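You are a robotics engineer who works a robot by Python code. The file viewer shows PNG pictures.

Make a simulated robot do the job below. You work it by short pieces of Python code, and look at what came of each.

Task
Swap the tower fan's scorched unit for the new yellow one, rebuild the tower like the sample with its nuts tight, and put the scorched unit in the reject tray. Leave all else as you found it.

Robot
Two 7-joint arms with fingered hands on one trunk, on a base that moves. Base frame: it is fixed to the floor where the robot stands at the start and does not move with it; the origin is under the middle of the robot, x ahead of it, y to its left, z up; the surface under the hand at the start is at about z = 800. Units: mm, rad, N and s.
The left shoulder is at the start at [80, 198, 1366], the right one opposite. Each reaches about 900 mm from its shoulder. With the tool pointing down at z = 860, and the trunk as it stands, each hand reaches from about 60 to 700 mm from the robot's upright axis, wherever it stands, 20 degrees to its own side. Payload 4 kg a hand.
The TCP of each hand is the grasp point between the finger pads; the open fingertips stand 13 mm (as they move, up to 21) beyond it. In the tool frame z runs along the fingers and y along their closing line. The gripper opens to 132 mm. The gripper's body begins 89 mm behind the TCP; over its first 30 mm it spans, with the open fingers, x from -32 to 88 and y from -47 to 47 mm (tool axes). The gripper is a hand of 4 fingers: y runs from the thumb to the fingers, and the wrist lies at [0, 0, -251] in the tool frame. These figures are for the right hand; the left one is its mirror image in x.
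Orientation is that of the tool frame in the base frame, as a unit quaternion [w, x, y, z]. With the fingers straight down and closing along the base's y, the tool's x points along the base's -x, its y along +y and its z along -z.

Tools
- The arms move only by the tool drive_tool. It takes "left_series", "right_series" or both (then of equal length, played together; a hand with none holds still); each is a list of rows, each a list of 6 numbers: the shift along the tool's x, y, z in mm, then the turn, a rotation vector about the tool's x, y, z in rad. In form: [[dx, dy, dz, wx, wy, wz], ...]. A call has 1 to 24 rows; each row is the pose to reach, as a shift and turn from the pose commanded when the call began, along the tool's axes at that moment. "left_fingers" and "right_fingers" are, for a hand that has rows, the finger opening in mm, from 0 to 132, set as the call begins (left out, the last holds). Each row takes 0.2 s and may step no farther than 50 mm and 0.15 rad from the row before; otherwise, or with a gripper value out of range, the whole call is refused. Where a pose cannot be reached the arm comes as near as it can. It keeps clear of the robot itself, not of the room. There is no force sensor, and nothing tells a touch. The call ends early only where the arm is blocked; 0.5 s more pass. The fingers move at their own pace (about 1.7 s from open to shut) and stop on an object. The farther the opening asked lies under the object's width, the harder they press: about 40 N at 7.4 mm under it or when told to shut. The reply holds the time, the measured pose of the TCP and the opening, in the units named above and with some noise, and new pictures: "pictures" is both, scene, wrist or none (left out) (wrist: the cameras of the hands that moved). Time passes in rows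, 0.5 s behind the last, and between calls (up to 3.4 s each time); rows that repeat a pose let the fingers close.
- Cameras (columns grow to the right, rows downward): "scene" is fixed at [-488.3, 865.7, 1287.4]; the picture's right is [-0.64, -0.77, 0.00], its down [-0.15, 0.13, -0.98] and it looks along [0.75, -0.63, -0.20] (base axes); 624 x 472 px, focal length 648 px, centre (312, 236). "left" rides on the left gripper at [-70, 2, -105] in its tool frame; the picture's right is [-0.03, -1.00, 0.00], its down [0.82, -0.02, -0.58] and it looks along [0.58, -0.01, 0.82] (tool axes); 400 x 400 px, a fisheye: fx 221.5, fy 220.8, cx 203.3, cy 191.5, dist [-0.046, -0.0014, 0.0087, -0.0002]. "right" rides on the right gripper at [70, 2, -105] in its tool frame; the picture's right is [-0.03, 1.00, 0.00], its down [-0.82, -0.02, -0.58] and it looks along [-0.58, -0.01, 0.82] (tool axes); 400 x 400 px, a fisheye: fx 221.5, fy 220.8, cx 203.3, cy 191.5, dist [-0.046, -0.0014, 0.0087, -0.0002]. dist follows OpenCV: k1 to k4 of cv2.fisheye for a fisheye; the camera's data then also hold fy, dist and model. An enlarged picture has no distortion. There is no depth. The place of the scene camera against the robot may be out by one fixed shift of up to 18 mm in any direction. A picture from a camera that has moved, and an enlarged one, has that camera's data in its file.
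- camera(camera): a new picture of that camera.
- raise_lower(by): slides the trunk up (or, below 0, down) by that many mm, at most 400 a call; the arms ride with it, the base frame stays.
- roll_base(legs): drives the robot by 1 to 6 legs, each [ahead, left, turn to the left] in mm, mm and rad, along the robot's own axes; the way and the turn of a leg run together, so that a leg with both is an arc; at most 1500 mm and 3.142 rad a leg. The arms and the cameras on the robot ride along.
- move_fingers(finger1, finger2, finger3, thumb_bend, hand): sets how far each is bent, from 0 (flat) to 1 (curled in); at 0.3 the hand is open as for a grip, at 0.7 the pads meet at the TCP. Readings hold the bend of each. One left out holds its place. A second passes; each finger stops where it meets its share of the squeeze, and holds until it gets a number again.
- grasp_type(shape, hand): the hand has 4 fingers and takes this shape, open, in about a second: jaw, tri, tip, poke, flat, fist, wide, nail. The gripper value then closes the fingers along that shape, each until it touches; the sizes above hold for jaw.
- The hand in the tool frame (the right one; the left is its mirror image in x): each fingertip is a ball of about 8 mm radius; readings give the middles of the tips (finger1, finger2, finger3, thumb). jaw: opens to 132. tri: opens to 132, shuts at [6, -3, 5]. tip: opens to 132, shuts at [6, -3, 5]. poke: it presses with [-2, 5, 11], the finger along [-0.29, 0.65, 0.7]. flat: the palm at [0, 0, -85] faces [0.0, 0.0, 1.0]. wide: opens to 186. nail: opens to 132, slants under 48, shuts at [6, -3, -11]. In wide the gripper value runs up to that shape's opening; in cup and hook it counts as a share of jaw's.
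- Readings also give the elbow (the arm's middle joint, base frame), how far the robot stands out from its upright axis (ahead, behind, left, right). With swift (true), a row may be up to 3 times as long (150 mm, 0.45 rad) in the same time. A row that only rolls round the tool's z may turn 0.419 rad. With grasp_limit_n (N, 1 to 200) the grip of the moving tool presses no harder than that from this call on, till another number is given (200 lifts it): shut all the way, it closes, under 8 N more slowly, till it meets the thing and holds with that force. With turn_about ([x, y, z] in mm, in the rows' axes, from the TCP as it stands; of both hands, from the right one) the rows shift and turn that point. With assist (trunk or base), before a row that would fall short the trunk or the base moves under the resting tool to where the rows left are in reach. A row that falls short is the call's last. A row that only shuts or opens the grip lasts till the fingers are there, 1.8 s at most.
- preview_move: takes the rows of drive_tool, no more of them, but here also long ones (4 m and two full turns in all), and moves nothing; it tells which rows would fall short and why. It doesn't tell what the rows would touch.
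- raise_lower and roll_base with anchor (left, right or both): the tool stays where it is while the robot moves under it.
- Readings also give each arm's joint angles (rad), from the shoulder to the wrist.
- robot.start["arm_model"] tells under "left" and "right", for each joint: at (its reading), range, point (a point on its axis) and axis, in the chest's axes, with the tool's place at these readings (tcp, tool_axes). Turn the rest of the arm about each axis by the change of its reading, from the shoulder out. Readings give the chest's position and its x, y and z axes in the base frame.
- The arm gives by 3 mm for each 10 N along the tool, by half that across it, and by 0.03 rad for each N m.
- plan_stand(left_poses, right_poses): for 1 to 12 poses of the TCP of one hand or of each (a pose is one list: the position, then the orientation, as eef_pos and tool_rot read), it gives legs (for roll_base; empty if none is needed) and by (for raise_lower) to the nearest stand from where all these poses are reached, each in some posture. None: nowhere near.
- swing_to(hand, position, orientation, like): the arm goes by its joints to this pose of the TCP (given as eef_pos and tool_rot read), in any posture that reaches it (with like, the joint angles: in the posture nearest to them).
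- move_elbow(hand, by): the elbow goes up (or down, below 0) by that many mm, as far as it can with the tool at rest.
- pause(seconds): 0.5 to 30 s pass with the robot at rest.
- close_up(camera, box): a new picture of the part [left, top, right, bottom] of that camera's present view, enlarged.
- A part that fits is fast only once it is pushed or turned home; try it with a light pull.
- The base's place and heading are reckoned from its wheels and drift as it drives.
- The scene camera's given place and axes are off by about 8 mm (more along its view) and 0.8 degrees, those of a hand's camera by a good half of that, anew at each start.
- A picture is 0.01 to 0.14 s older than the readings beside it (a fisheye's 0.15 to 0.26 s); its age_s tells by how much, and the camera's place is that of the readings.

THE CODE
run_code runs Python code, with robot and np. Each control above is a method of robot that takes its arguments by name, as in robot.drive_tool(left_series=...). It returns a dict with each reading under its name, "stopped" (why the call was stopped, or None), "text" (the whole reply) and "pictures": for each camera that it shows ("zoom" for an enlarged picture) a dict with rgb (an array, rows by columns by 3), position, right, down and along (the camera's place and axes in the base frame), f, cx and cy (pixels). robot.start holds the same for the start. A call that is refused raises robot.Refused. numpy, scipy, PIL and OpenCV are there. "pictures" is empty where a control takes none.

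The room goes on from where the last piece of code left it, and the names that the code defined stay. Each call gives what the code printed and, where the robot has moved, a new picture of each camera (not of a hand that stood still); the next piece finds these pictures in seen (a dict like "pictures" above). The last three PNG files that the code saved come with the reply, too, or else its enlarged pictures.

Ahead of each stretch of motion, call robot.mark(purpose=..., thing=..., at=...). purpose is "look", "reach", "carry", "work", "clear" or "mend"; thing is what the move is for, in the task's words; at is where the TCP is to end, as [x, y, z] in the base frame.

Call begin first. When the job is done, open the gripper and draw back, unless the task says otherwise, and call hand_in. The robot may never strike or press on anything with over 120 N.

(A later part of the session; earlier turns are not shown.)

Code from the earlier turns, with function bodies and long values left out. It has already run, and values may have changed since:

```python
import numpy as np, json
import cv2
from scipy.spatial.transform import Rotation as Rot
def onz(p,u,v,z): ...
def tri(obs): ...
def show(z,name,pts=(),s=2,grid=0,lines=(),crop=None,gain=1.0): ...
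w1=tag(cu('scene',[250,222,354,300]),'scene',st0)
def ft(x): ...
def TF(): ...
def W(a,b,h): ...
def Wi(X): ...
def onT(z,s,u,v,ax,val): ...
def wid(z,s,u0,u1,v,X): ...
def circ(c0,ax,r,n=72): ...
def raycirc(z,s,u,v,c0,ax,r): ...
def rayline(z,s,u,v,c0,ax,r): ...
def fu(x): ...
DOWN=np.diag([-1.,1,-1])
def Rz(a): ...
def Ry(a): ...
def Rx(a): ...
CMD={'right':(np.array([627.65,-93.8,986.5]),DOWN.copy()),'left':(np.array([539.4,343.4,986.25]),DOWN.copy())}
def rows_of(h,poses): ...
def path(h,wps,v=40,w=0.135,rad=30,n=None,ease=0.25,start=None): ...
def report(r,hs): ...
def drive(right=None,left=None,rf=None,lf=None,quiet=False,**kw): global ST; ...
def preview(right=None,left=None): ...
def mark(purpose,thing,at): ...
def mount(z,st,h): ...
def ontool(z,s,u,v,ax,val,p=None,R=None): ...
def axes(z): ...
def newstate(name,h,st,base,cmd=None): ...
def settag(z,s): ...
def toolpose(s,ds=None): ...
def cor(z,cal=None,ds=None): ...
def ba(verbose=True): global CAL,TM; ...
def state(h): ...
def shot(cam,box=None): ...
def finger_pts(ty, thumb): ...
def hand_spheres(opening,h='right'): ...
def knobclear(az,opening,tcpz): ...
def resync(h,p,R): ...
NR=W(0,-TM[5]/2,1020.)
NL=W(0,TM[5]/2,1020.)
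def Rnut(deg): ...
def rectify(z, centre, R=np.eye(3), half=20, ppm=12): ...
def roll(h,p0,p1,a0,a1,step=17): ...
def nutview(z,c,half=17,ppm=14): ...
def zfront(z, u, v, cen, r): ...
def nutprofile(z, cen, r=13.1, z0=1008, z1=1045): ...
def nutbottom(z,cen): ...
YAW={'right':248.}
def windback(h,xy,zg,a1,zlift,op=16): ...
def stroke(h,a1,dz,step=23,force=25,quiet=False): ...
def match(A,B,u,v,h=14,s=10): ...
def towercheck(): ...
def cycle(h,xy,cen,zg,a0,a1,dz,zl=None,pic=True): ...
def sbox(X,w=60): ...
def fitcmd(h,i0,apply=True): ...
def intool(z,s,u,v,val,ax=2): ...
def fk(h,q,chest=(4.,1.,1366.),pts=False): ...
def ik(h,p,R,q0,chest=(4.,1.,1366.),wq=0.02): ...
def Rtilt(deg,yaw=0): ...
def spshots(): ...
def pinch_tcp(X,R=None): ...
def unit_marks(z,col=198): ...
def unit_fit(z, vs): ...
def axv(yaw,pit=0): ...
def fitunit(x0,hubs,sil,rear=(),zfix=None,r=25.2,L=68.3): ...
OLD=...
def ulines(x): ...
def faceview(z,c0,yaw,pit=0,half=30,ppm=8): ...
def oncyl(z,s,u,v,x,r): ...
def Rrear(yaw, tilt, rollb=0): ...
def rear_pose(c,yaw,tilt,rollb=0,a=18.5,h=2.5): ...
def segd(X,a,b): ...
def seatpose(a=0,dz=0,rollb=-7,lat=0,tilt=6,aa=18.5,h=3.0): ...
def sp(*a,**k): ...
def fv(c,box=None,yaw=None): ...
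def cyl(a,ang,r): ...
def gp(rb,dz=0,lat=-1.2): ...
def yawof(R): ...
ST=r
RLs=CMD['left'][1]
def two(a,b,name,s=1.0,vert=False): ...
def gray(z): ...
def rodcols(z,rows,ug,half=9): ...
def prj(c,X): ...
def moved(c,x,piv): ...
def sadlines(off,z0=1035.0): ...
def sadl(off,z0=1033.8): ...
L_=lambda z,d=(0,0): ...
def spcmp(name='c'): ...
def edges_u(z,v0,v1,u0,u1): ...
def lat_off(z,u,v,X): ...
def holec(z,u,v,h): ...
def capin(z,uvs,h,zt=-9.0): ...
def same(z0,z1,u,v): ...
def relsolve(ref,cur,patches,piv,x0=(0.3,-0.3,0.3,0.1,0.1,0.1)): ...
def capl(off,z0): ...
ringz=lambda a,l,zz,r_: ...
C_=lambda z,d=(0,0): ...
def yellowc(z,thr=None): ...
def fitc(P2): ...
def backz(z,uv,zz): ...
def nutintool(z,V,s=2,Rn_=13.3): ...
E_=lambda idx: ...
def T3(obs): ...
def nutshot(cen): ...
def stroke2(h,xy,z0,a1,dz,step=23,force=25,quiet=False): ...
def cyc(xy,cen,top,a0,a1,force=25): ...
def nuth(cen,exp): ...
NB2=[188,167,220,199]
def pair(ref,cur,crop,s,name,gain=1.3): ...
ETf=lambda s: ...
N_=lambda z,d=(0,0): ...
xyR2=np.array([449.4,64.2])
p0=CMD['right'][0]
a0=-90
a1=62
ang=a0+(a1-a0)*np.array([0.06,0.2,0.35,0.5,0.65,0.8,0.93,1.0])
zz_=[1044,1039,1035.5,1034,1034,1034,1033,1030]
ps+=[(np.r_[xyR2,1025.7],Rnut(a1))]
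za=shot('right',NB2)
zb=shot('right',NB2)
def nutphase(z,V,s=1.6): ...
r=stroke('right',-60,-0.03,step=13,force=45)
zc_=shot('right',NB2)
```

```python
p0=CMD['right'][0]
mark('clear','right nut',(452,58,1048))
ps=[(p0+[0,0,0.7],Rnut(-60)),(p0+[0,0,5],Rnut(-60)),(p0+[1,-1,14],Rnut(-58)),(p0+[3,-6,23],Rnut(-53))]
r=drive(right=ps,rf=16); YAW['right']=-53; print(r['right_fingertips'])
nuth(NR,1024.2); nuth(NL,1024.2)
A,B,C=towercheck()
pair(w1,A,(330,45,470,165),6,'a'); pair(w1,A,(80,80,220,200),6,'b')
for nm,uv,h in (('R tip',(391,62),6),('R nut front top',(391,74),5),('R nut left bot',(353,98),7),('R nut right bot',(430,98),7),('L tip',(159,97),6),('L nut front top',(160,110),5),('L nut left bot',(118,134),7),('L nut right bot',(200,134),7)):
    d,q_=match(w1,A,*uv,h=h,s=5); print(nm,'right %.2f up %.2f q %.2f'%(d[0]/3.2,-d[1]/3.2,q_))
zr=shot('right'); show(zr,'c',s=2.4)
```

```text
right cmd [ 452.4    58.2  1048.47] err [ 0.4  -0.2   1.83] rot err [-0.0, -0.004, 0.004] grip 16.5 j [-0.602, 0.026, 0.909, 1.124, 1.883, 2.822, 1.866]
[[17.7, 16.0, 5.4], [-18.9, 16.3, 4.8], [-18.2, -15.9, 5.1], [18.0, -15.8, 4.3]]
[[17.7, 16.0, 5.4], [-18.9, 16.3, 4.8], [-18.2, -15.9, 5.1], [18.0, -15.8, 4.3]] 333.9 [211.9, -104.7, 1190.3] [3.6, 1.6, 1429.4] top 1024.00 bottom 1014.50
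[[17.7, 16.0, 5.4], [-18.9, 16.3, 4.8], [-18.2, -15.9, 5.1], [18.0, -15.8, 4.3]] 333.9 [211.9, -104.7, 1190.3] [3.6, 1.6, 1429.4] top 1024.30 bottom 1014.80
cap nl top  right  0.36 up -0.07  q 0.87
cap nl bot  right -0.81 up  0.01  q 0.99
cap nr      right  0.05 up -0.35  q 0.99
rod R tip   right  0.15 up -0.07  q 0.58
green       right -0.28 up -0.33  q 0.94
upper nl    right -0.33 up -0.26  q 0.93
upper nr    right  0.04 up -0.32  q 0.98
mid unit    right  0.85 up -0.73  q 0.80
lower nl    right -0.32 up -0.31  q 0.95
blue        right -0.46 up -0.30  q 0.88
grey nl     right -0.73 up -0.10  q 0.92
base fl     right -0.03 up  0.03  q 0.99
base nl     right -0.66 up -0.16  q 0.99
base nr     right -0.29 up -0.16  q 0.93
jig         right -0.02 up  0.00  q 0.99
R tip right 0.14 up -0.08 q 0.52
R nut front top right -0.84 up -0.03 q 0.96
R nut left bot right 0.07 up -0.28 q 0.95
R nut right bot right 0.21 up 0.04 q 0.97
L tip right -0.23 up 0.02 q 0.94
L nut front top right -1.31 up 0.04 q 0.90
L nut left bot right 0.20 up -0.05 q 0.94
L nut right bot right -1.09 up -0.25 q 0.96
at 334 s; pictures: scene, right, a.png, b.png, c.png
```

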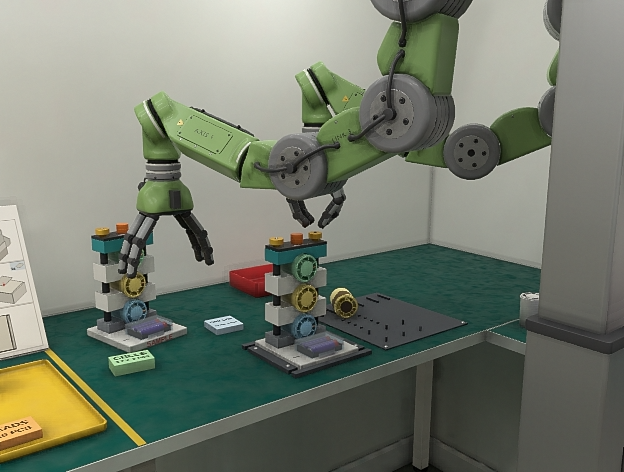

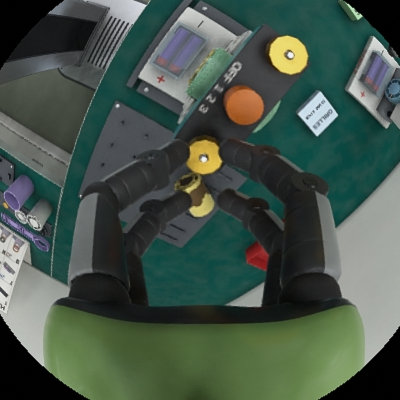

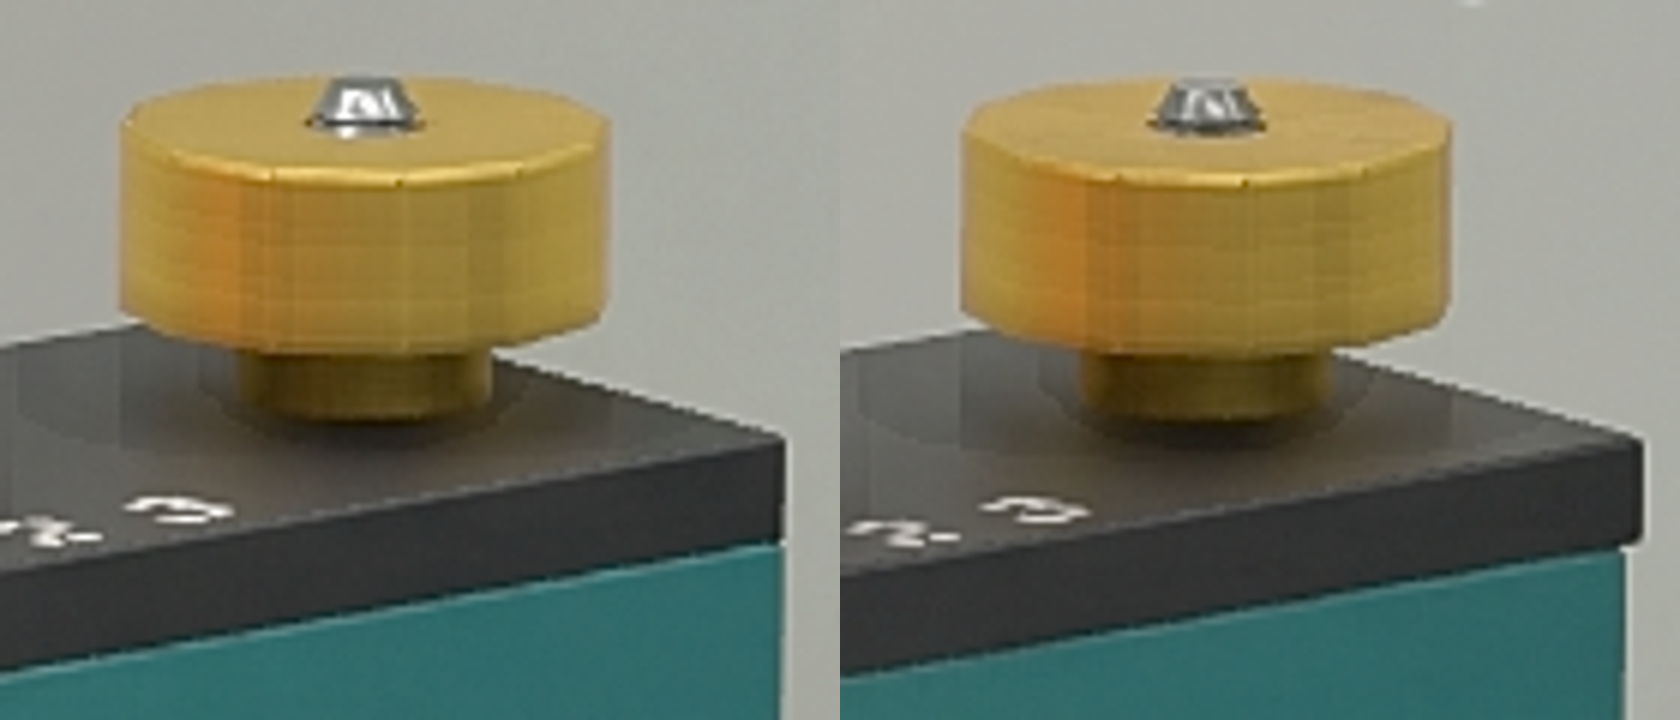

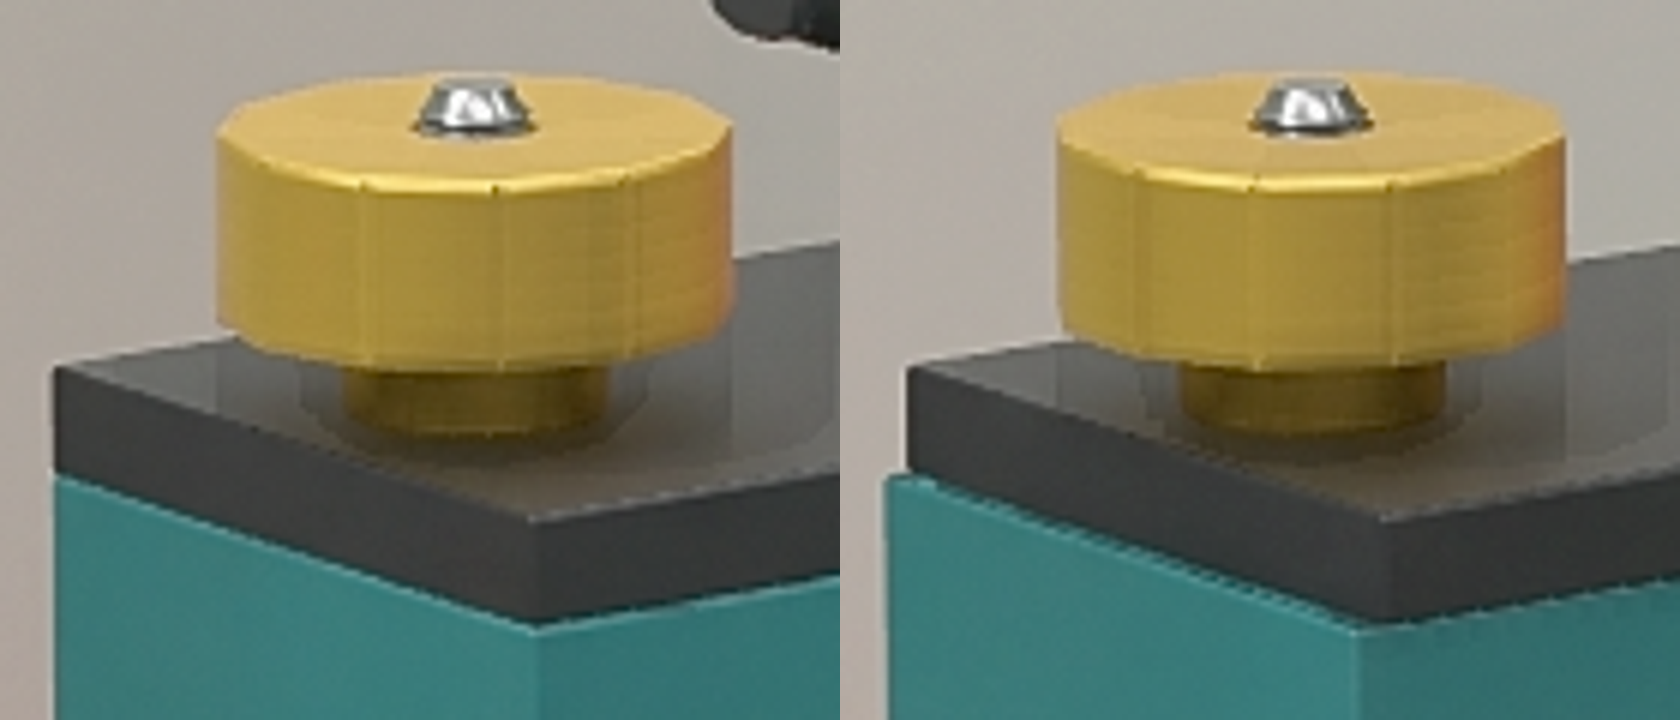

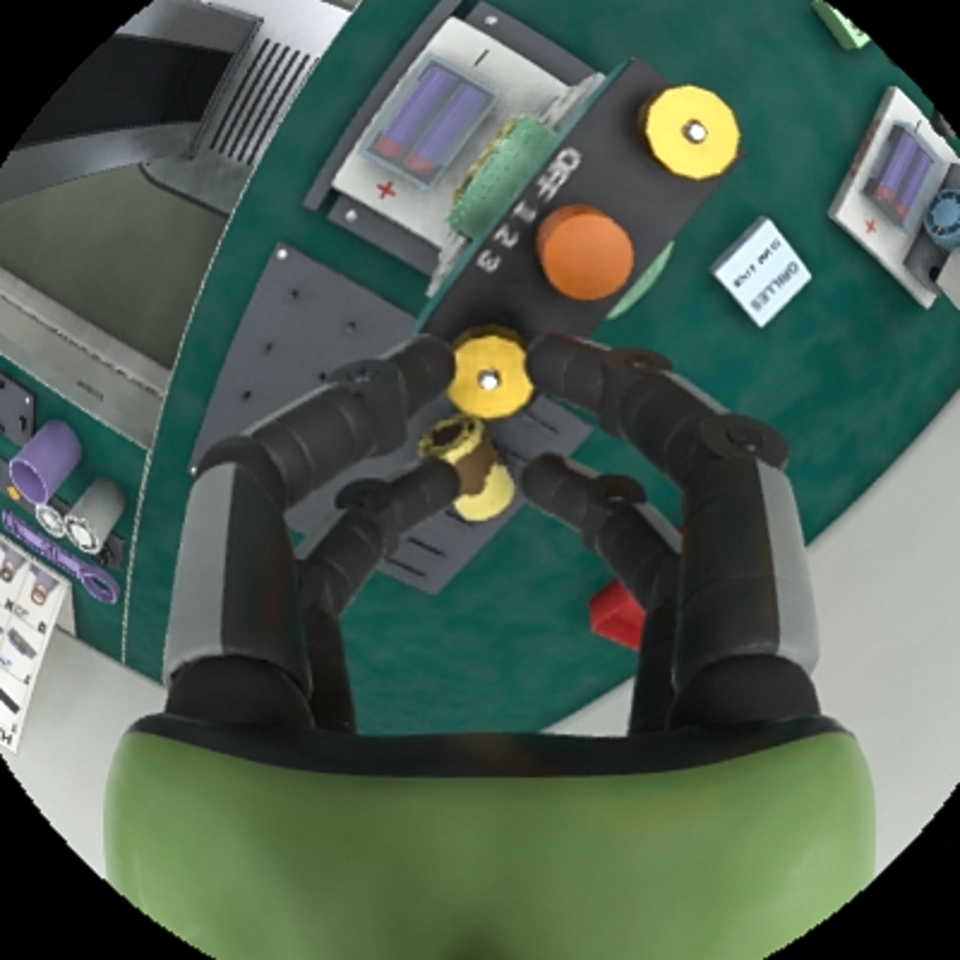

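```python
print(OLD)
def quat(R): q=Rot.from_matrix(R).as_quat(); return [float(q[3]),float(q[0]),float(q[1]),float(q[2])]
def Rfw(tilt,yaw): return Rz(np.radians(yaw))@Ry(-np.radians(tilt))@DOWN
print(Rfw(30,0).round(2))
for tilt in (15,20,25,30,35):
    for X in ((800,-135,829),(815,-135,829)):
        poses=[list(map(float,X))+quat(Rfw(tilt,3)),[float(X[0]),float(X[1]),885.]+quat(Rfw(tilt,3)),[532.,-92.,830.]+quat(Rfw(tilt,-28.7))]
        try: t_=robot.plan_stand(right_poses=poses); print(tilt,X,{k_:v for k_,v in t_.items() if k_ in('legs','by')} or t_['text'])
        except robot.Refused as e: print(tilt,X,e)
zs6=shot('scene',[215,245,375,335]); c=cor(zs6)
tray=lambda z_,m=0:[np.array([x,y,z_]) for x,y in ((745+m,-200+m),(893-m,-200+m),(893-m,-13-m),(745+m,-13-m),(745+m,-200+m))]
show(c,'a',s=2,lines=[tray(838)]+ulines(OLD))
```

```text
[501.62 -75.48 831.35  -0.5   -0.02]
[[-0.87  0.    0.5 ]
 [ 0.    1.    0.  ]
 [-0.5   0.   -0.87]]
15 (800, -135, 829) {'legs': [[225.0, 0.0, 0.0]], 'by': -100.0}
15 (815, -135, 829) {'legs': [[225.0, 0.0, 0.0]], 'by': -100.0}
20 (800, -135, 829) {'legs': [[150.0, 0.0, 0.0]], 'by': -200.0}
20 (815, -135, 829) {'legs': [[225.0, 0.0, 0.0]], 'by': -100.0}
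25 (800, -135, 829) {'legs': [[150.0, 0.0, 0.0]], 'by': -200.0}
25 (815, -135, 829) {'legs': [[150.0, 0.0, 0.0]], 'by': -200.0}
30 (800, -135, 829) {'legs': [[150.0, 0.0, 0.0]], 'by': -200.0}
30 (815, -135, 829) {'legs': [[150.0, 0.0, 0.0]], 'by': -200.0}
35 (800, -135, 829) {'legs': [[150.0, 0.0, 0.0]], 'by': -100.0}
35 (815, -135, 829) {'legs': [[150.0, 0.0, 0.0]], 'by': -200.0}
at 334 s; pictures: scene, a.png
```

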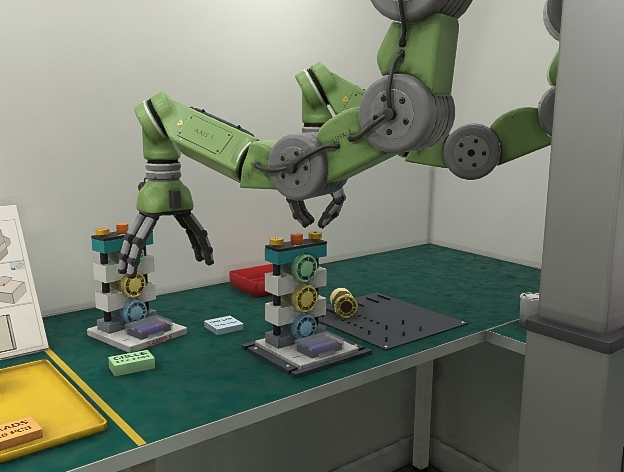

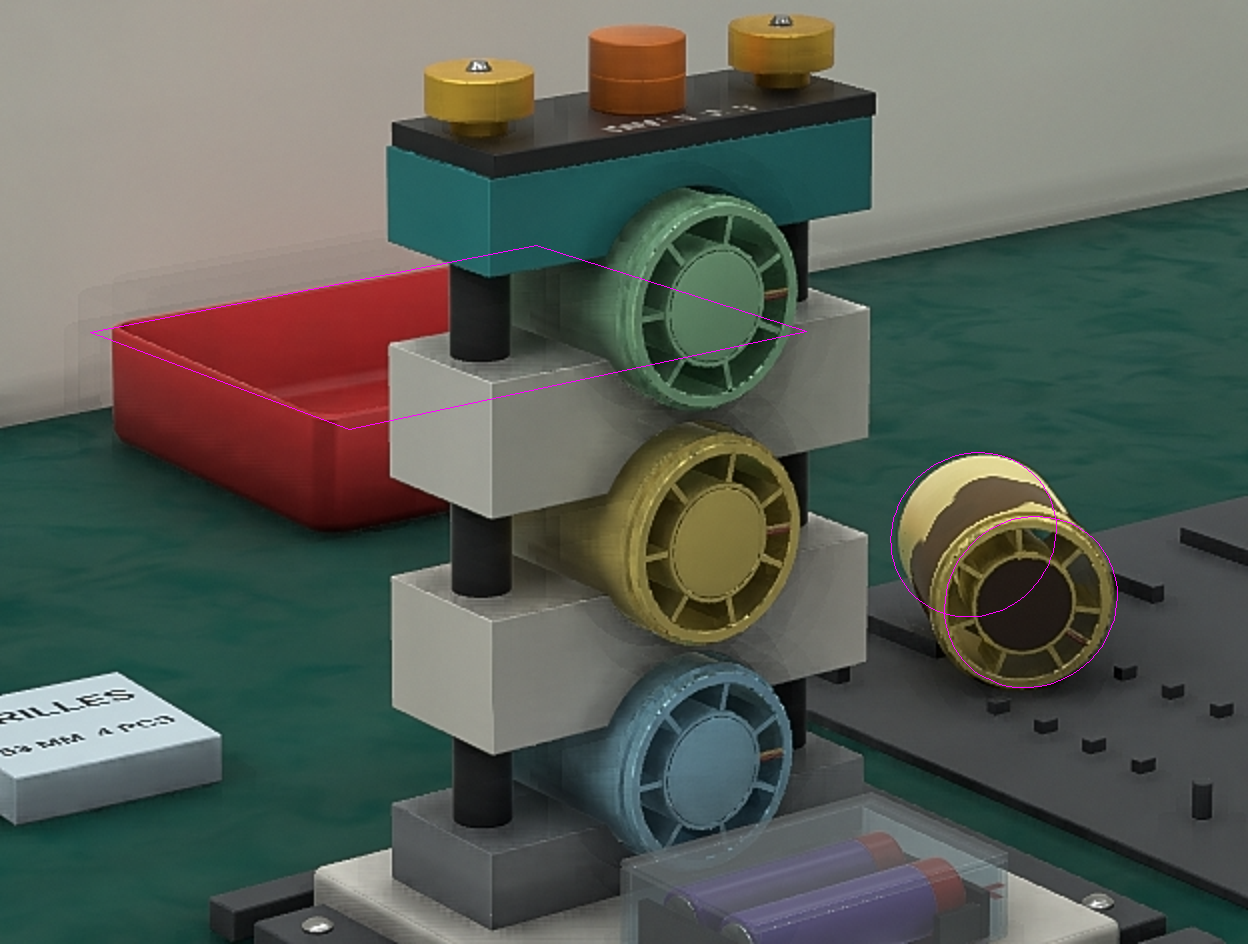

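```python
am=robot.start['arm_model']['right']
print(am)
s0=shot('scene'); show(s0,'a',s=2,gain=1.7)
```

```text
{'at': [-0.18675, 0.71314, 0.13404, 1.12242, 2.09021, 2.58448, 0.70633], 'range': [[-1.8675, 1.8675], [-1.15192, 2.16421], [-0.45379, 1.65806], [0.03491, 2.56563], [-2.86234, 2.86234], [-2.86234, 2.86234], [-3.00197, 3.00197]], 'point': [[75.5, -198.6, 100.3], [75.8, -198.5, 0.2], [184.1, -178.0, -126.4], [331.5, -150.1, -210.2], [433.6, -130.8, -205.1], [621.3, -95.4, -123.9], [621.6, -95.3, -193.9]], 'axis': [[0.0031, 0.0007, -1.0], [0.1857, -0.9826, -0.0001], [0.1857, -0.9826, -0.0001], [0.1857, -0.9826, -0.0001], [0.9043, 0.1709, 0.3912], [0.6614, 0.5625, -0.4961], [0.0052, 0.0011, -1.0]], 'slides': [False, False, False, False, False, False, False], 'tcp': [622.6, -95.1, -375.3], 'tool_axes': [[-1.0, 0.0, -0.0052], [0.0, 1.0, 0.0011], [0.0052, 0.0011, -1.0]]}
at 334 s; pictures: a.png
```

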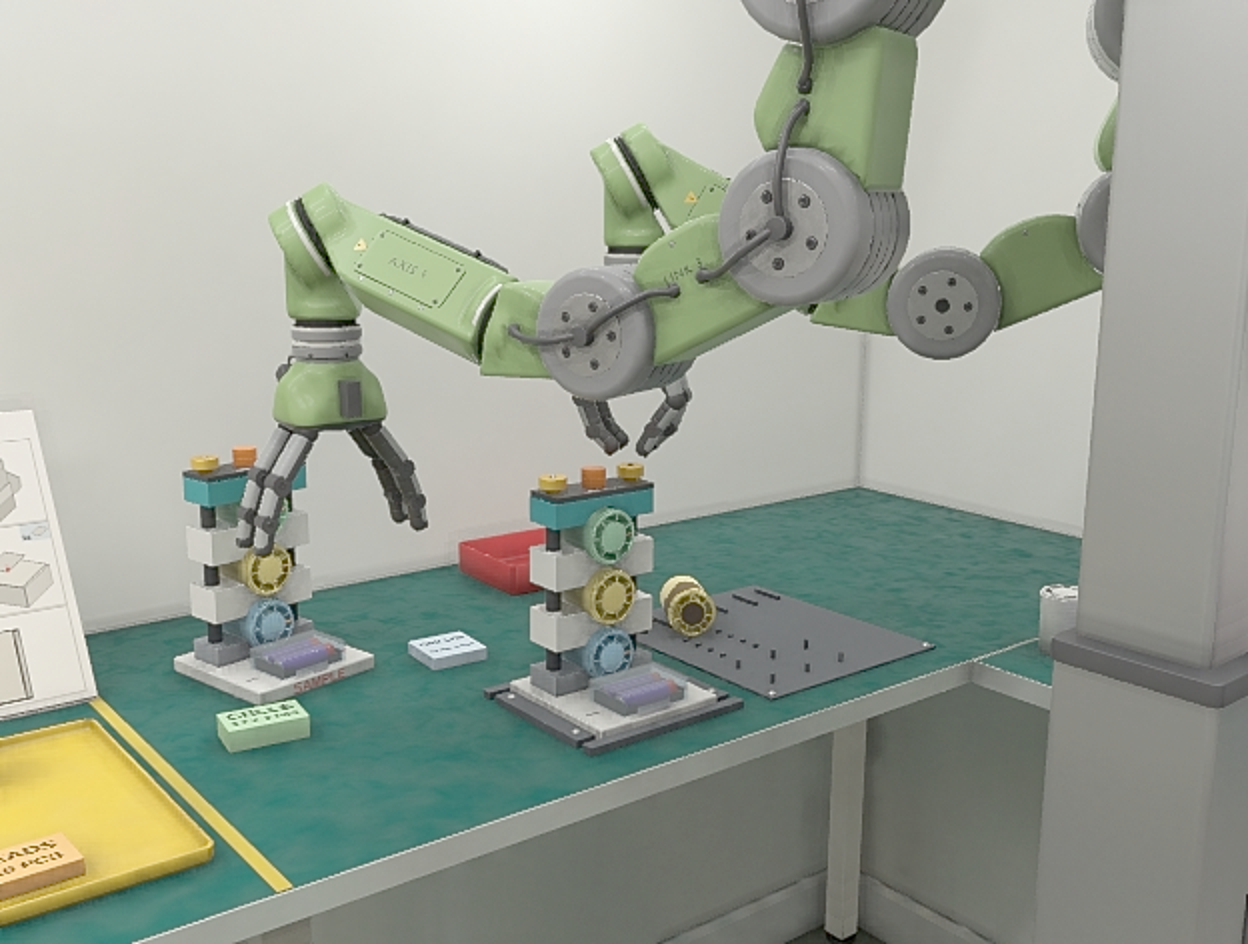

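```python
for tilt in (40,45,50,55,60):
    poses=[[795.,-140.,832.]+quat(Rfw(tilt,4)),[790.,-140.,880.]+quat(Rfw(tilt,4))]
    t_=robot.plan_stand(right_poses=poses); print(tilt,{k_:v for k_,v in t_.items() if k_ in('legs','by')})
q0=np.array([-0.1,1.0,0.1,0.5,2.8,1.2,1.2])
for tilt in (20,25,30,35,40):
    for ch in (1300,1250,1200,1150):
        q_,e,er=ik('right',np.array([795.,-140,830]),Rfw(tilt,4),q0,chest=(4.,1.,ch))
        pts_=fk('right',q_,(4.,1.,ch),True)[2]
        print(tilt,ch,np.round(q_,2),'err %.1f %.3f'%(e,er),'elbow z',round(pts_[3][2]),'reach',round(np.linalg.norm(pts_[5]-pts_[1])))
```

```text
40 {'legs': [[150.0, 0.0, 0.0]], 'by': -100.0}
45 {'legs': [[75.0, 0.0, 0.0]], 'by': -200.0}
50 {'legs': [[75.0, 0.0, 0.0]], 'by': -200.0}
55 {'legs': [[75.0, 0.0, 0.0]], 'by': -200.0}
60 {'legs': [[75.0, 0.0, 0.0]], 'by': -200.0}
20 1300 [-0.08  1.2  -0.21  0.33  2.85  1.06  1.3 ] err 14.5 0.065 elbow z 1177 reach 647
20 1250 [-0.08  1.28 -0.21  0.33  2.81  1.2   1.25] err 5.4 0.027 elbow z 1153 reach 647
20 1200 [-0.08  1.25 -0.06  0.32  2.75  1.38  1.19] err 0.0 0.000 elbow z 1119 reach 646
20 1150 [-0.08  1.14  0.18  0.35  2.67  1.57  1.12] err 0.0 0.000 elbow z 1073 reach 637
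25 1300 [-0.08  1.17 -0.21  0.35  2.86  1.    1.33] err 6.3 0.025 elbow z 1170 reach 647
25 1250 [-0.08  1.04  0.03  0.42  2.79  1.24  1.24] err 0.0 0.000 elbow z 1117 reach 641
25 1200 [-0.08  0.94  0.21  0.51  2.72  1.45  1.17] err 0.0 0.000 elbow z 1066 reach 628
25 1150 [-0.08  0.93  0.32  0.53  2.66  1.6   1.11] err 0.0 0.000 elbow z 1031 reach 618
30 1300 [-0.08  1.03 -0.12  0.49  2.86  1.01  1.32] err 0.0 0.000 elbow z 1138 reach 643
30 1250 [-0.08  0.84  0.15  0.6   2.79  1.26  1.24] err 0.0 0.000 elbow z 1077 reach 625
30 1200 [-0.08  0.8   0.27  0.66  2.72  1.43  1.17] err 0.0 0.000 elbow z 1034 reach 611
30 1150 [-0.08  0.79  0.37  0.68  2.67  1.58  1.12] err 0.0 0.000 elbow z 999 reach 601
35 1300 [-0.08  0.83  0.    0.64  2.86  1.01  1.32] err 0.0 0.000 elbow z 1101 reach 631
35 1250 [-0.08  0.72  0.19  0.73  2.8   1.21  1.25] err 0.0 0.000 elbow z 1051 reach 612
35 1200 [-0.08  0.69  0.29  0.79  2.74  1.38  1.19] err 0.0 0.000 elbow z 1008 reach 596
35 1150 [-0.08  0.69  0.38  0.82  2.69  1.52  1.14] err 0.0 0.000 elbow z 973 reach 585
40 1300 [-0.09  0.84 -0.21  0.9   2.86  0.96  1.34] err 0.4 0.006 elbow z 1073 reach 621
40 1250 [-0.08  0.63  0.2   0.83  2.82  1.13  1.28] err 0.0 0.000 elbow z 1029 reach 601
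40 1200 [-0.08  0.61  0.29  0.9   2.77  1.3   1.22] err 0.0 0.000 elbow z 987 reach 584
40 1150 [-0.08  0.61  0.38  0.93  2.71  1.45  1.17] err 0.0 0.000 elbow z 951 reach 570
at 334 s; pictures: scene
```

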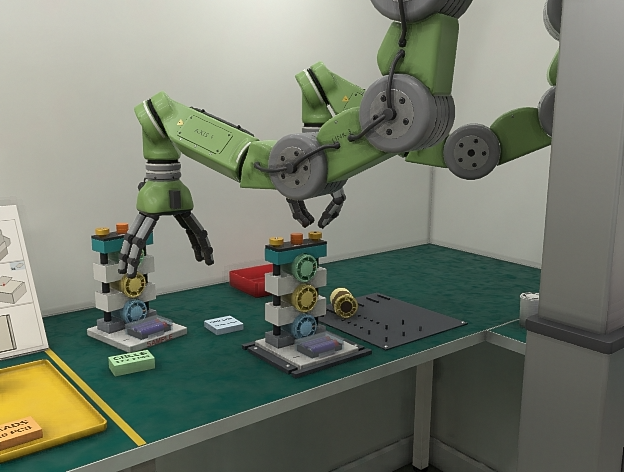

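```python
yawU=-28.7; axU=np.array([np.cos(np.radians(yawU)),np.sin(np.radians(yawU)),0]); cU=OLD[:3]+34.15*axv(OLD[3],OLD[4]); print(cU)
RG=Rfw(30,yawU); GU=cU-2.5*axU+[0,0,5.5]
HOVU=GU-RG[:,2]*32
TOP=HOVU+[0,0,200]; print(GU,HOVU,TOP)
p0,R0=CMD['right']
pr=path('right',[(p0+[10,-22,12],Rfw(4,-51)),(TOP,RG)],v=30,w=0.12,rad=15,ease=0.3)
pl=path('left',[((505,330,1092),RLs)],v=20,n=len(pr),ease=0.3)
print(len(pr),len(pl)); preview(right=pr,left=pl)
qq=np.array(ST['right_joint angles'])
for p,R in pr[1::2]+[pr[-1]]:
    qq,e,er=ik('right',p,R,qq,chest=(4,1,1429.)); print(np.round(qq,2),round(e,1))
for p,R in [(GU,RG),(GU+[10,-5,70],RG),(np.array([680,-125,905.]),Rfw(30,-10)),(np.array([795,-135,890.]),Rfw(30,3)),(np.array([797,-135,834.]),Rfw(30,3))]:
    qq,e,er=ik('right',p,R,qq,chest=(4,1,1229.)); pts_=fk('right',qq,(4,1,1229.),True)[2]; print(np.round(qq,2),round(e,1),np.round(pts_[2:6]).tolist())
```

```text
[531.57 -91.86 830.72]
[529.38 -90.66 836.22] [515.35 -82.97 863.93] [ 515.35  -82.97 1063.93]
8 8
every row is in reach
left fingertips at the last pose, as now bent (base frame): [[524.0, 402.0, 1089.0], [488.0, 403.0, 1089.0], [484.0, 256.0, 1089.0], [520.0, 254.0, 1089.0]]
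right fingertips at the last pose, as now bent (base frame): [[512.0, -63.0, 1051.0], [539.0, -78.0, 1069.0], [524.0, -106.0, 1069.0], [496.0, -91.0, 1051.0]]
[-0.59 -0.02  1.    1.07  1.81  2.79  1.75] 0.0
[-0.56 -0.11  1.01  1.19  1.8   2.62  1.67] 0.0
[-0.53 -0.21  0.96  1.35  1.85  2.39  1.62] 0.0
[-0.49 -0.26  0.92  1.45  1.9   2.23  1.6 ] 0.0
[-0.49 -0.26  0.92  1.45  1.9   2.23  1.6 ] 0.0
[-0.46 -0.22  0.83  1.42  1.99  2.11  1.68] 0.0 [[47.0, -214.0, 1065.0], [160.0, -158.0, 949.0], [253.0, -112.0, 961.0], [419.0, -30.0, 1054.0]]
[-0.43 -0.21  1.03  1.35  1.87  2.31  1.47] 0.0 [[49.0, -212.0, 1065.0], [184.0, -149.0, 978.0], [275.0, -107.0, 1005.0], [429.0, -35.0, 1124.0]]
[-0.2   0.23  0.77  1.06  2.34  1.92  1.27] 0.0 [[119.0, -190.0, 1066.0], [277.0, -158.0, 1007.0], [378.0, -138.0, 1023.0], [556.0, -103.0, 1123.0]]
[-0.09  0.78  0.36  0.65  2.68  1.51  1.17] 0.0 [[198.0, -186.0, 1111.0], [365.0, -170.0, 1074.0], [468.0, -161.0, 1061.0], [669.0, -142.0, 1108.0]]
[-0.09  0.82  0.23  0.59  2.75  1.33  1.24] 0.0 [[202.0, -186.0, 1115.0], [366.0, -170.0, 1064.0], [465.0, -161.0, 1036.0], [671.0, -142.0, 1052.0]]
at 334 s; pictures: scene
```

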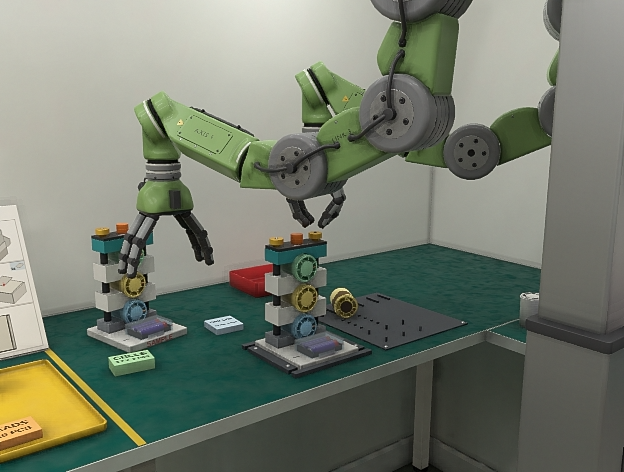

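```python
mark('reach','scorched unit',GU)
r=drive(right=pr,left=pl,rf=82,grasp_limit_n=40); print(r['chest position'],r['right_fingertips'])
zr=shot('right'); show(zr,'a',s=2)
c=cor(zr)
u=cv2.fisheye.projectPoints(np.array([[[ (cU-c['position'])@c['right'],(cU-c['position'])@c['down'],(cU-c['position'])@c['along']]]]),np.zeros(3),np.zeros(3),np.array([[221.5,0,203.3],[0,220.8,191.5],[0,0,1.]]),np.array([-0.046,-0.0014,0.0087,-0.0002]))[0].ravel(); print(u)
zu=shot('right',[int(u[0]-45),max(0,int(u[1]-45)),int(u[0]+45),max(0,int(u[1]-45))+90]); show(cor(zu),'b',s=2,lines=ulines(OLD))
```

```text
right cmd [ 515.35  -82.97 1063.93] err [ 1.05 -0.53  1.77] rot err [0.003, -0.003, 0.002] grip 81.0 j [-0.492, -0.253, 0.892, 1.484, 1.892, 2.244, 1.587]
left cmd [ 505.  330. 1092.] err [-1.1 -3.   2.4] rot err [0.0, 0.0, -0.002] grip 131.8 j [0.298, -0.11, 1.351, 0.792, 1.197, -2.754, 2.438]
[3.1, 1.8, 1428.5] [[17.6, 48.3, 4.8], [-17.9, 49.5, 5.7], [-18.3, -49.6, 5.2], [17.9, -49.1, 5.0]]
[201.79  38.39]
at 336 s; pictures: scene, right, left, a.png, b.png
```

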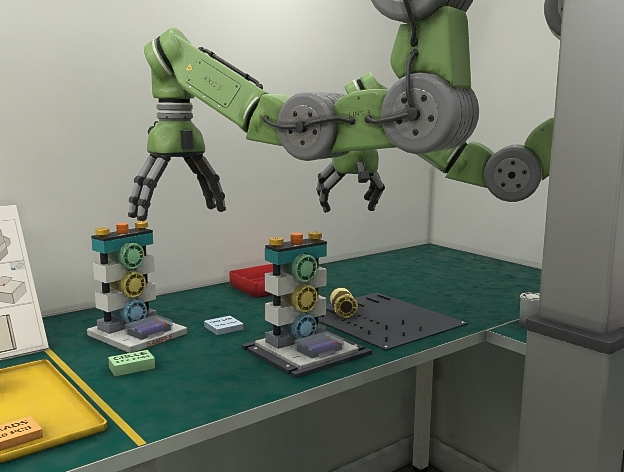

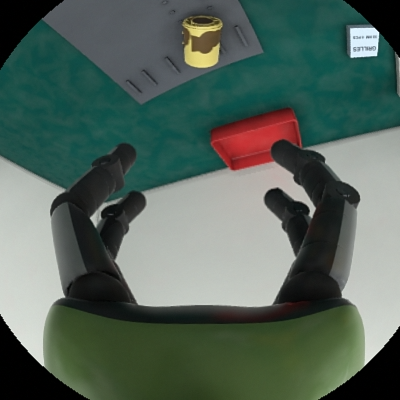

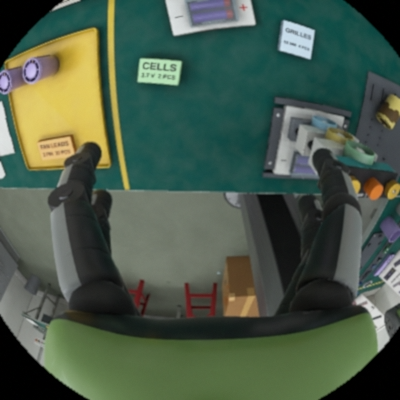

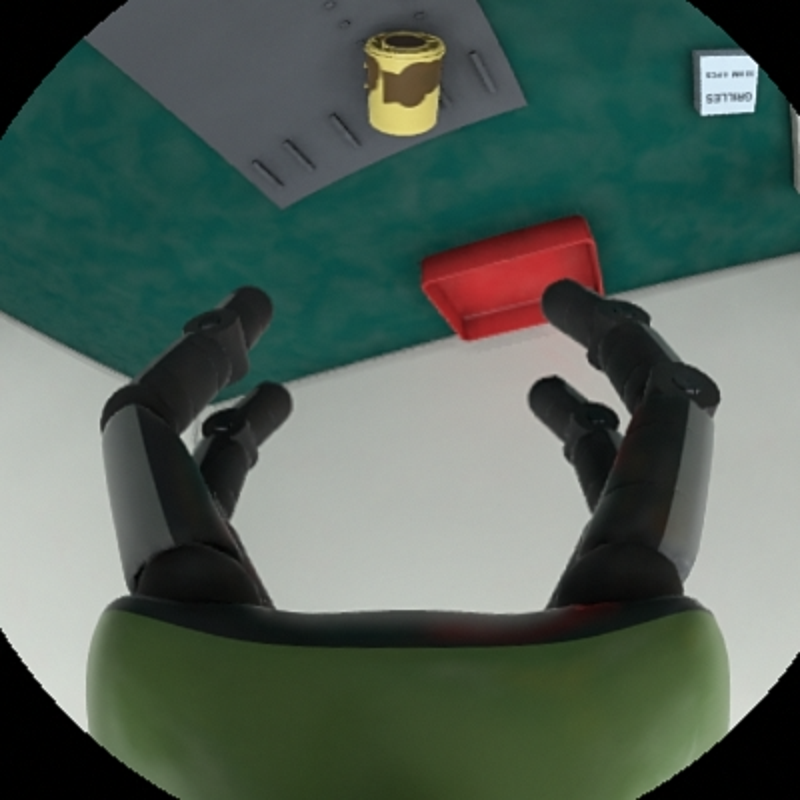

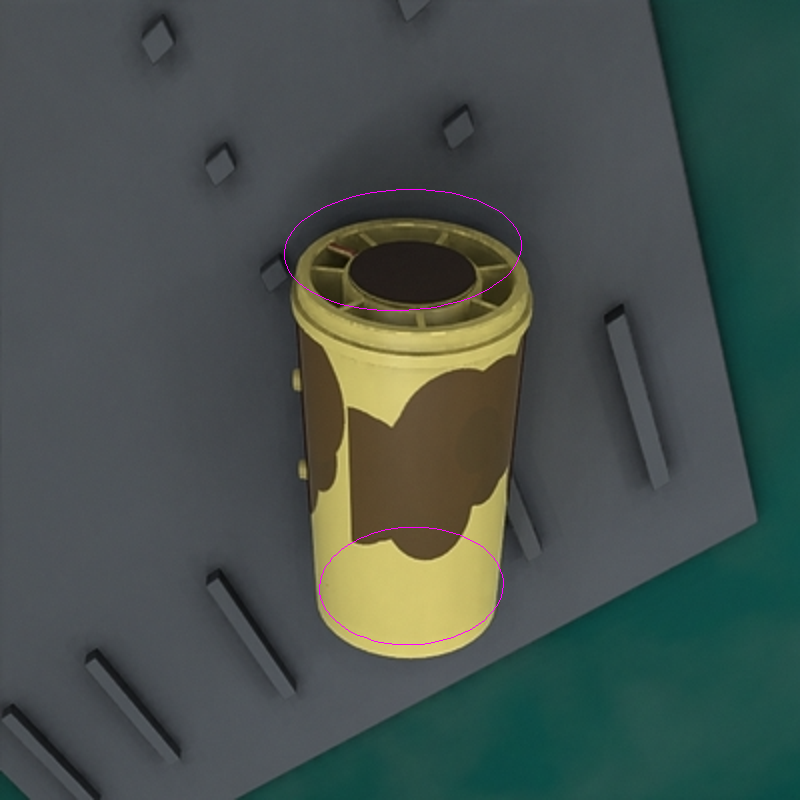

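```python
ztr=shot('right',[200,85,320,205]); 
mark('reach','scorched unit',HOVU)
st0=ST
r=robot.raise_lower(by=-200); ST=r; print(r['text'])
for h in ('right','left'):
    dz=r[h+'_eef_pos'][2]-st0[h+'_eef_pos'][2]; print(h,dz); CMD[h]=(CMD[h][0]+[0,0,-200],CMD[h][1])
zu=shot('right',[120,60,290,230]); show(cor(zu),'a',s=2,lines=ulines(OLD))
zs7=shot('scene',[315,275,375,320]); show(cor(zs7),'b',s=1.6,lines=ulines(OLD))
show(cor(ztr),'c',s=2,lines=[tray(838)])
```

```text
clock: 338.9
left_eef_pos: [504.5, 328.9, 894.2]
left_tool_rot: [0.0, 0.016, 1.0, 0.0]
left_grip_width: 131.8
left_shape: jaw
left_bend: [0.3, 0.3, 0.3, 0.3]
left_fingertips: [[-18.8, 74.6, 5.8], [17.9, 73.8, 5.3], [18.1, -74.0, 5.2], [-17.9, -74.6, 4.7]]
left_joint angles: [0.3, -0.106, 1.339, 0.801, 1.196, -2.754, 2.436]
left_elbow: [226.7, 242.4, 1044.8]
right_eef_pos: [516.1, -84.1, 865.2]
right_tool_rot: [0.253, 0.24, 0.935, -0.063]
right_grip_width: 81.0
right_shape: tri
right_bend: [0.45, 0.45, 0.45, 0.46]
right_fingertips: [[17.6, 48.3, 4.8], [-17.9, 49.5, 5.7], [-18.3, -49.6, 5.2], [17.9, -49.1, 5.0]]
right_joint angles: [-0.494, -0.244, 0.869, 1.497, 1.892, 2.244, 1.59]
right_elbow: [158.3, -156.3, 951.2]
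trunk travel left (down, up): [-639.0, 201.0]
robot x, y, heading: [0.1, 0.9, -0.0]
stands out: [599.0, 275.0, 413.0, 293.0]
chest position: [2.6, 2.5, 1231.7]
chest axes: [[1.0, 0.0, -0.0019], [0.0, 1.0, -0.0007], [0.0019, 0.0007, 1.0]]
right -200.5
left -200.20000000000005
at 339 s; pictures: scene, right, left, a.png, b.png, c.png
```

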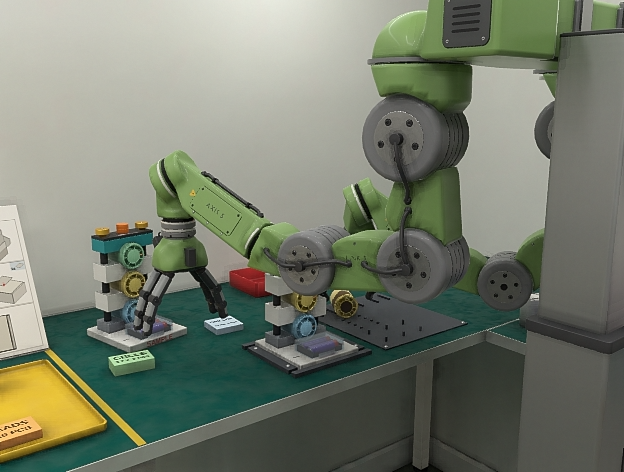

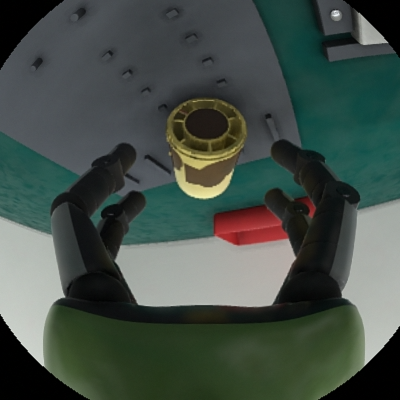

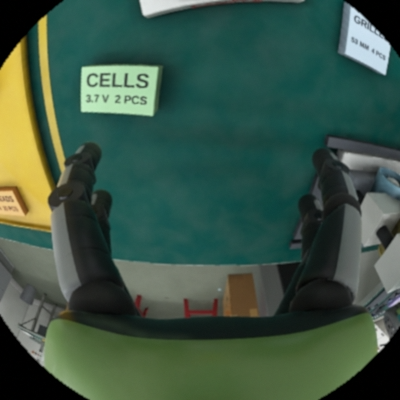

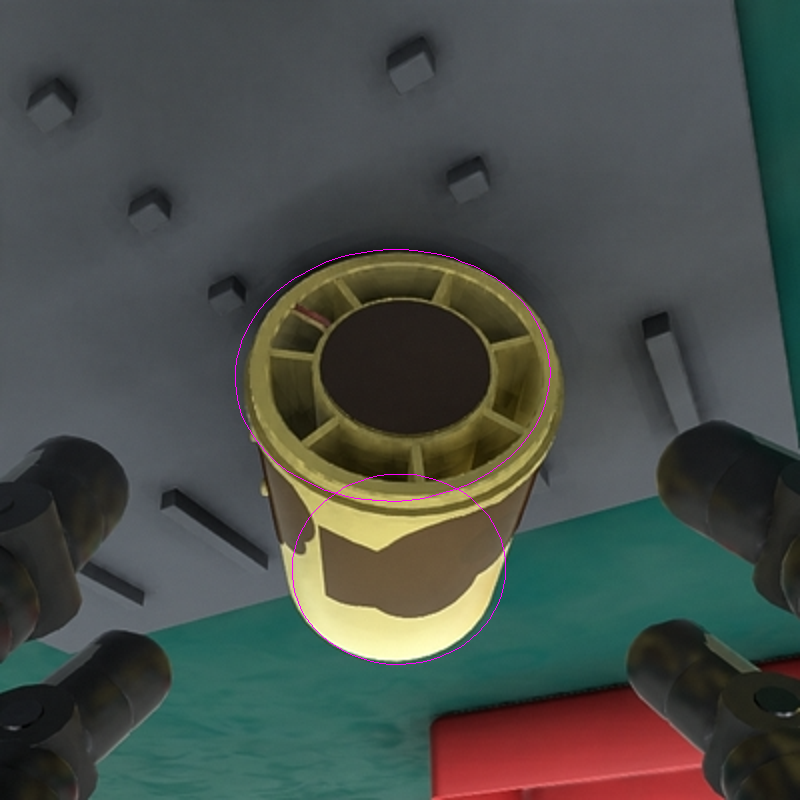

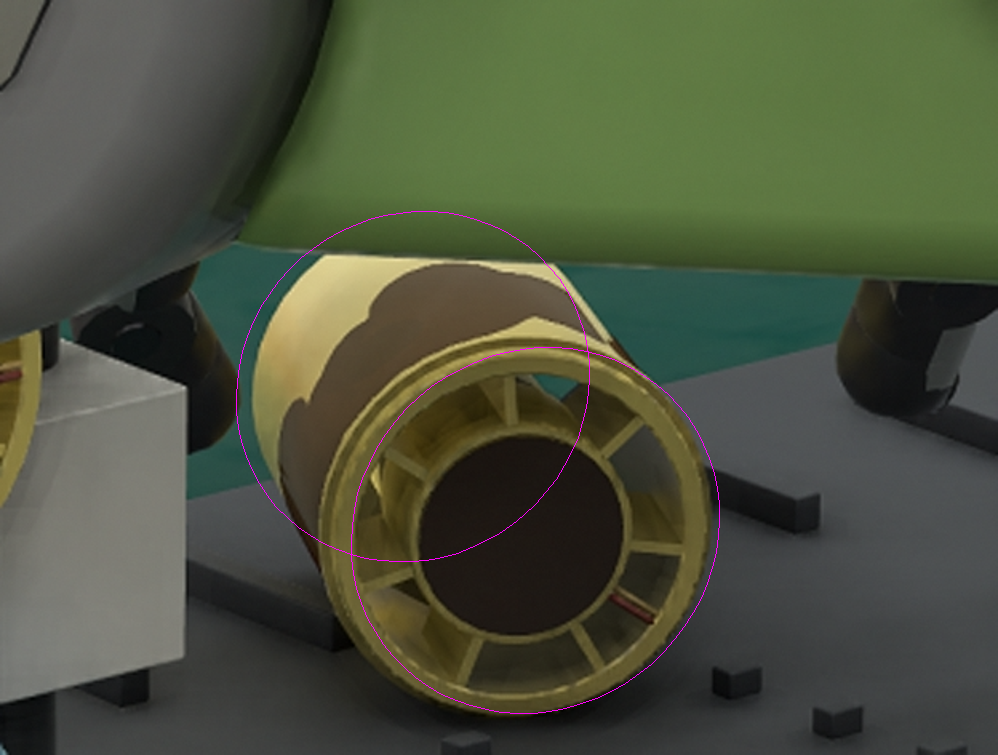

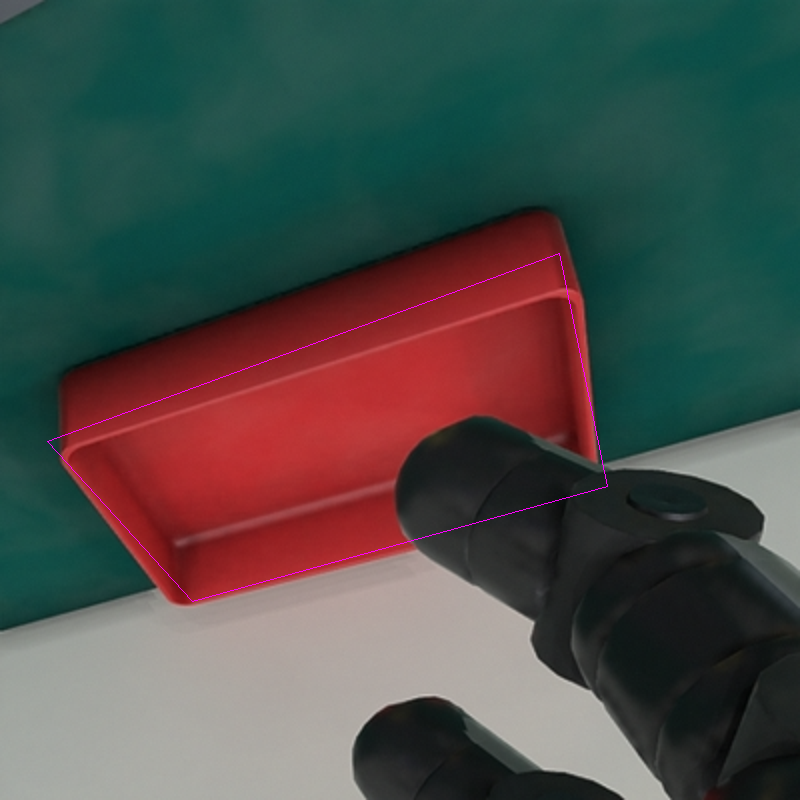

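```python
Xh,res=tri([(cor(zu),405/2,367/2),(cor(zs7),521/1.6,535/1.6)]); print(Xh,res)
U2=fitunit(np.array(OLD),[(zu,2,405,367),(zs7,1.6,521,535)],[(zu,2,264,480),(zu,2,285,575),(zu,2,526,500),(zu,2,497,585),(zs7,1.6,300,530),(zs7,1.6,575,285)],[(zu,2,395,661),(zu,2,320,635),(zu,2,470,632),(zs7,1.6,253,390),(zs7,1.6,285,295)],r=24.6)
show(cor(zu),'a',s=2,lines=ulines(U2))
zt3=shot('right',[205,195,305,260]); show(cor(zt3),'b',s=2.4,gain=1.2)
c=cor(ztr)
for zz in (834,838,842):
    print(zz,[np.round(onz(c,u/2,v/2,zz)[:2]).tolist() for u,v in ((100,438),(540,294),(590,380),(120,535),(200,603),(400,553))])
print('foot',[np.round(onz(c,u/2,v/2,800.1)[:2]).tolist() for u,v in ((100,358),(510,211))])
c=cor(zs6)
for zz in (834,838,842): print('scene',zz,[np.round(onz(c,u/2,v/2,zz)[:2]).tolist() for u,v in ((125,336),(300,410),(380,411),(140,322),(440,268))])
print('scene foot',[np.round(onz(c,u/2,v/2,800.1)[:2]).tolist() for u,v in ((125,445),(300,525),(440,514))])
```

```text
[503.22 -74.1  830.82] [0.2, 0.2]
[502.32 -73.47 831.47] [-31.89  -0.8 ] res [-0.2   0.1  -0.25  0.08 -0.08  0.33  0.83  0.23  0.46  0.32  0.61  0.26 -0.23 -0.21 -0.   -0.12 -0.18]
834 [[759.0, -184.0], [765.0, -21.0], [822.0, -11.0], [826.0, -207.0], [903.0, -200.0], [908.0, -102.0]]
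838 [[754.0, -181.0], [761.0, -21.0], [816.0, -11.0], [820.0, -205.0], [896.0, -197.0], [901.0, -101.0]]
842 [[749.0, -179.0], [756.0, -21.0], [811.0, -12.0], [815.0, -202.0], [889.0, -195.0], [894.0, -100.0]]
foot [[753.0, -179.0], [759.0, -24.0]]
scene 834 [[894.0, -28.0], [784.0, -22.0], [768.0, -41.0], [906.0, -41.0], [902.0, -164.0]]
scene 838 [[882.0, -20.0], [773.0, -14.0], [756.0, -33.0], [894.0, -33.0], [889.0, -155.0]]
scene 842 [[870.0, -12.0], [762.0, -6.0], [745.0, -25.0], [881.0, -25.0], [877.0, -146.0]]
scene foot [[883.0, -19.0], [774.0, -14.0], [755.0, -55.0]]
at 339 s; pictures: a.png, b.png
```

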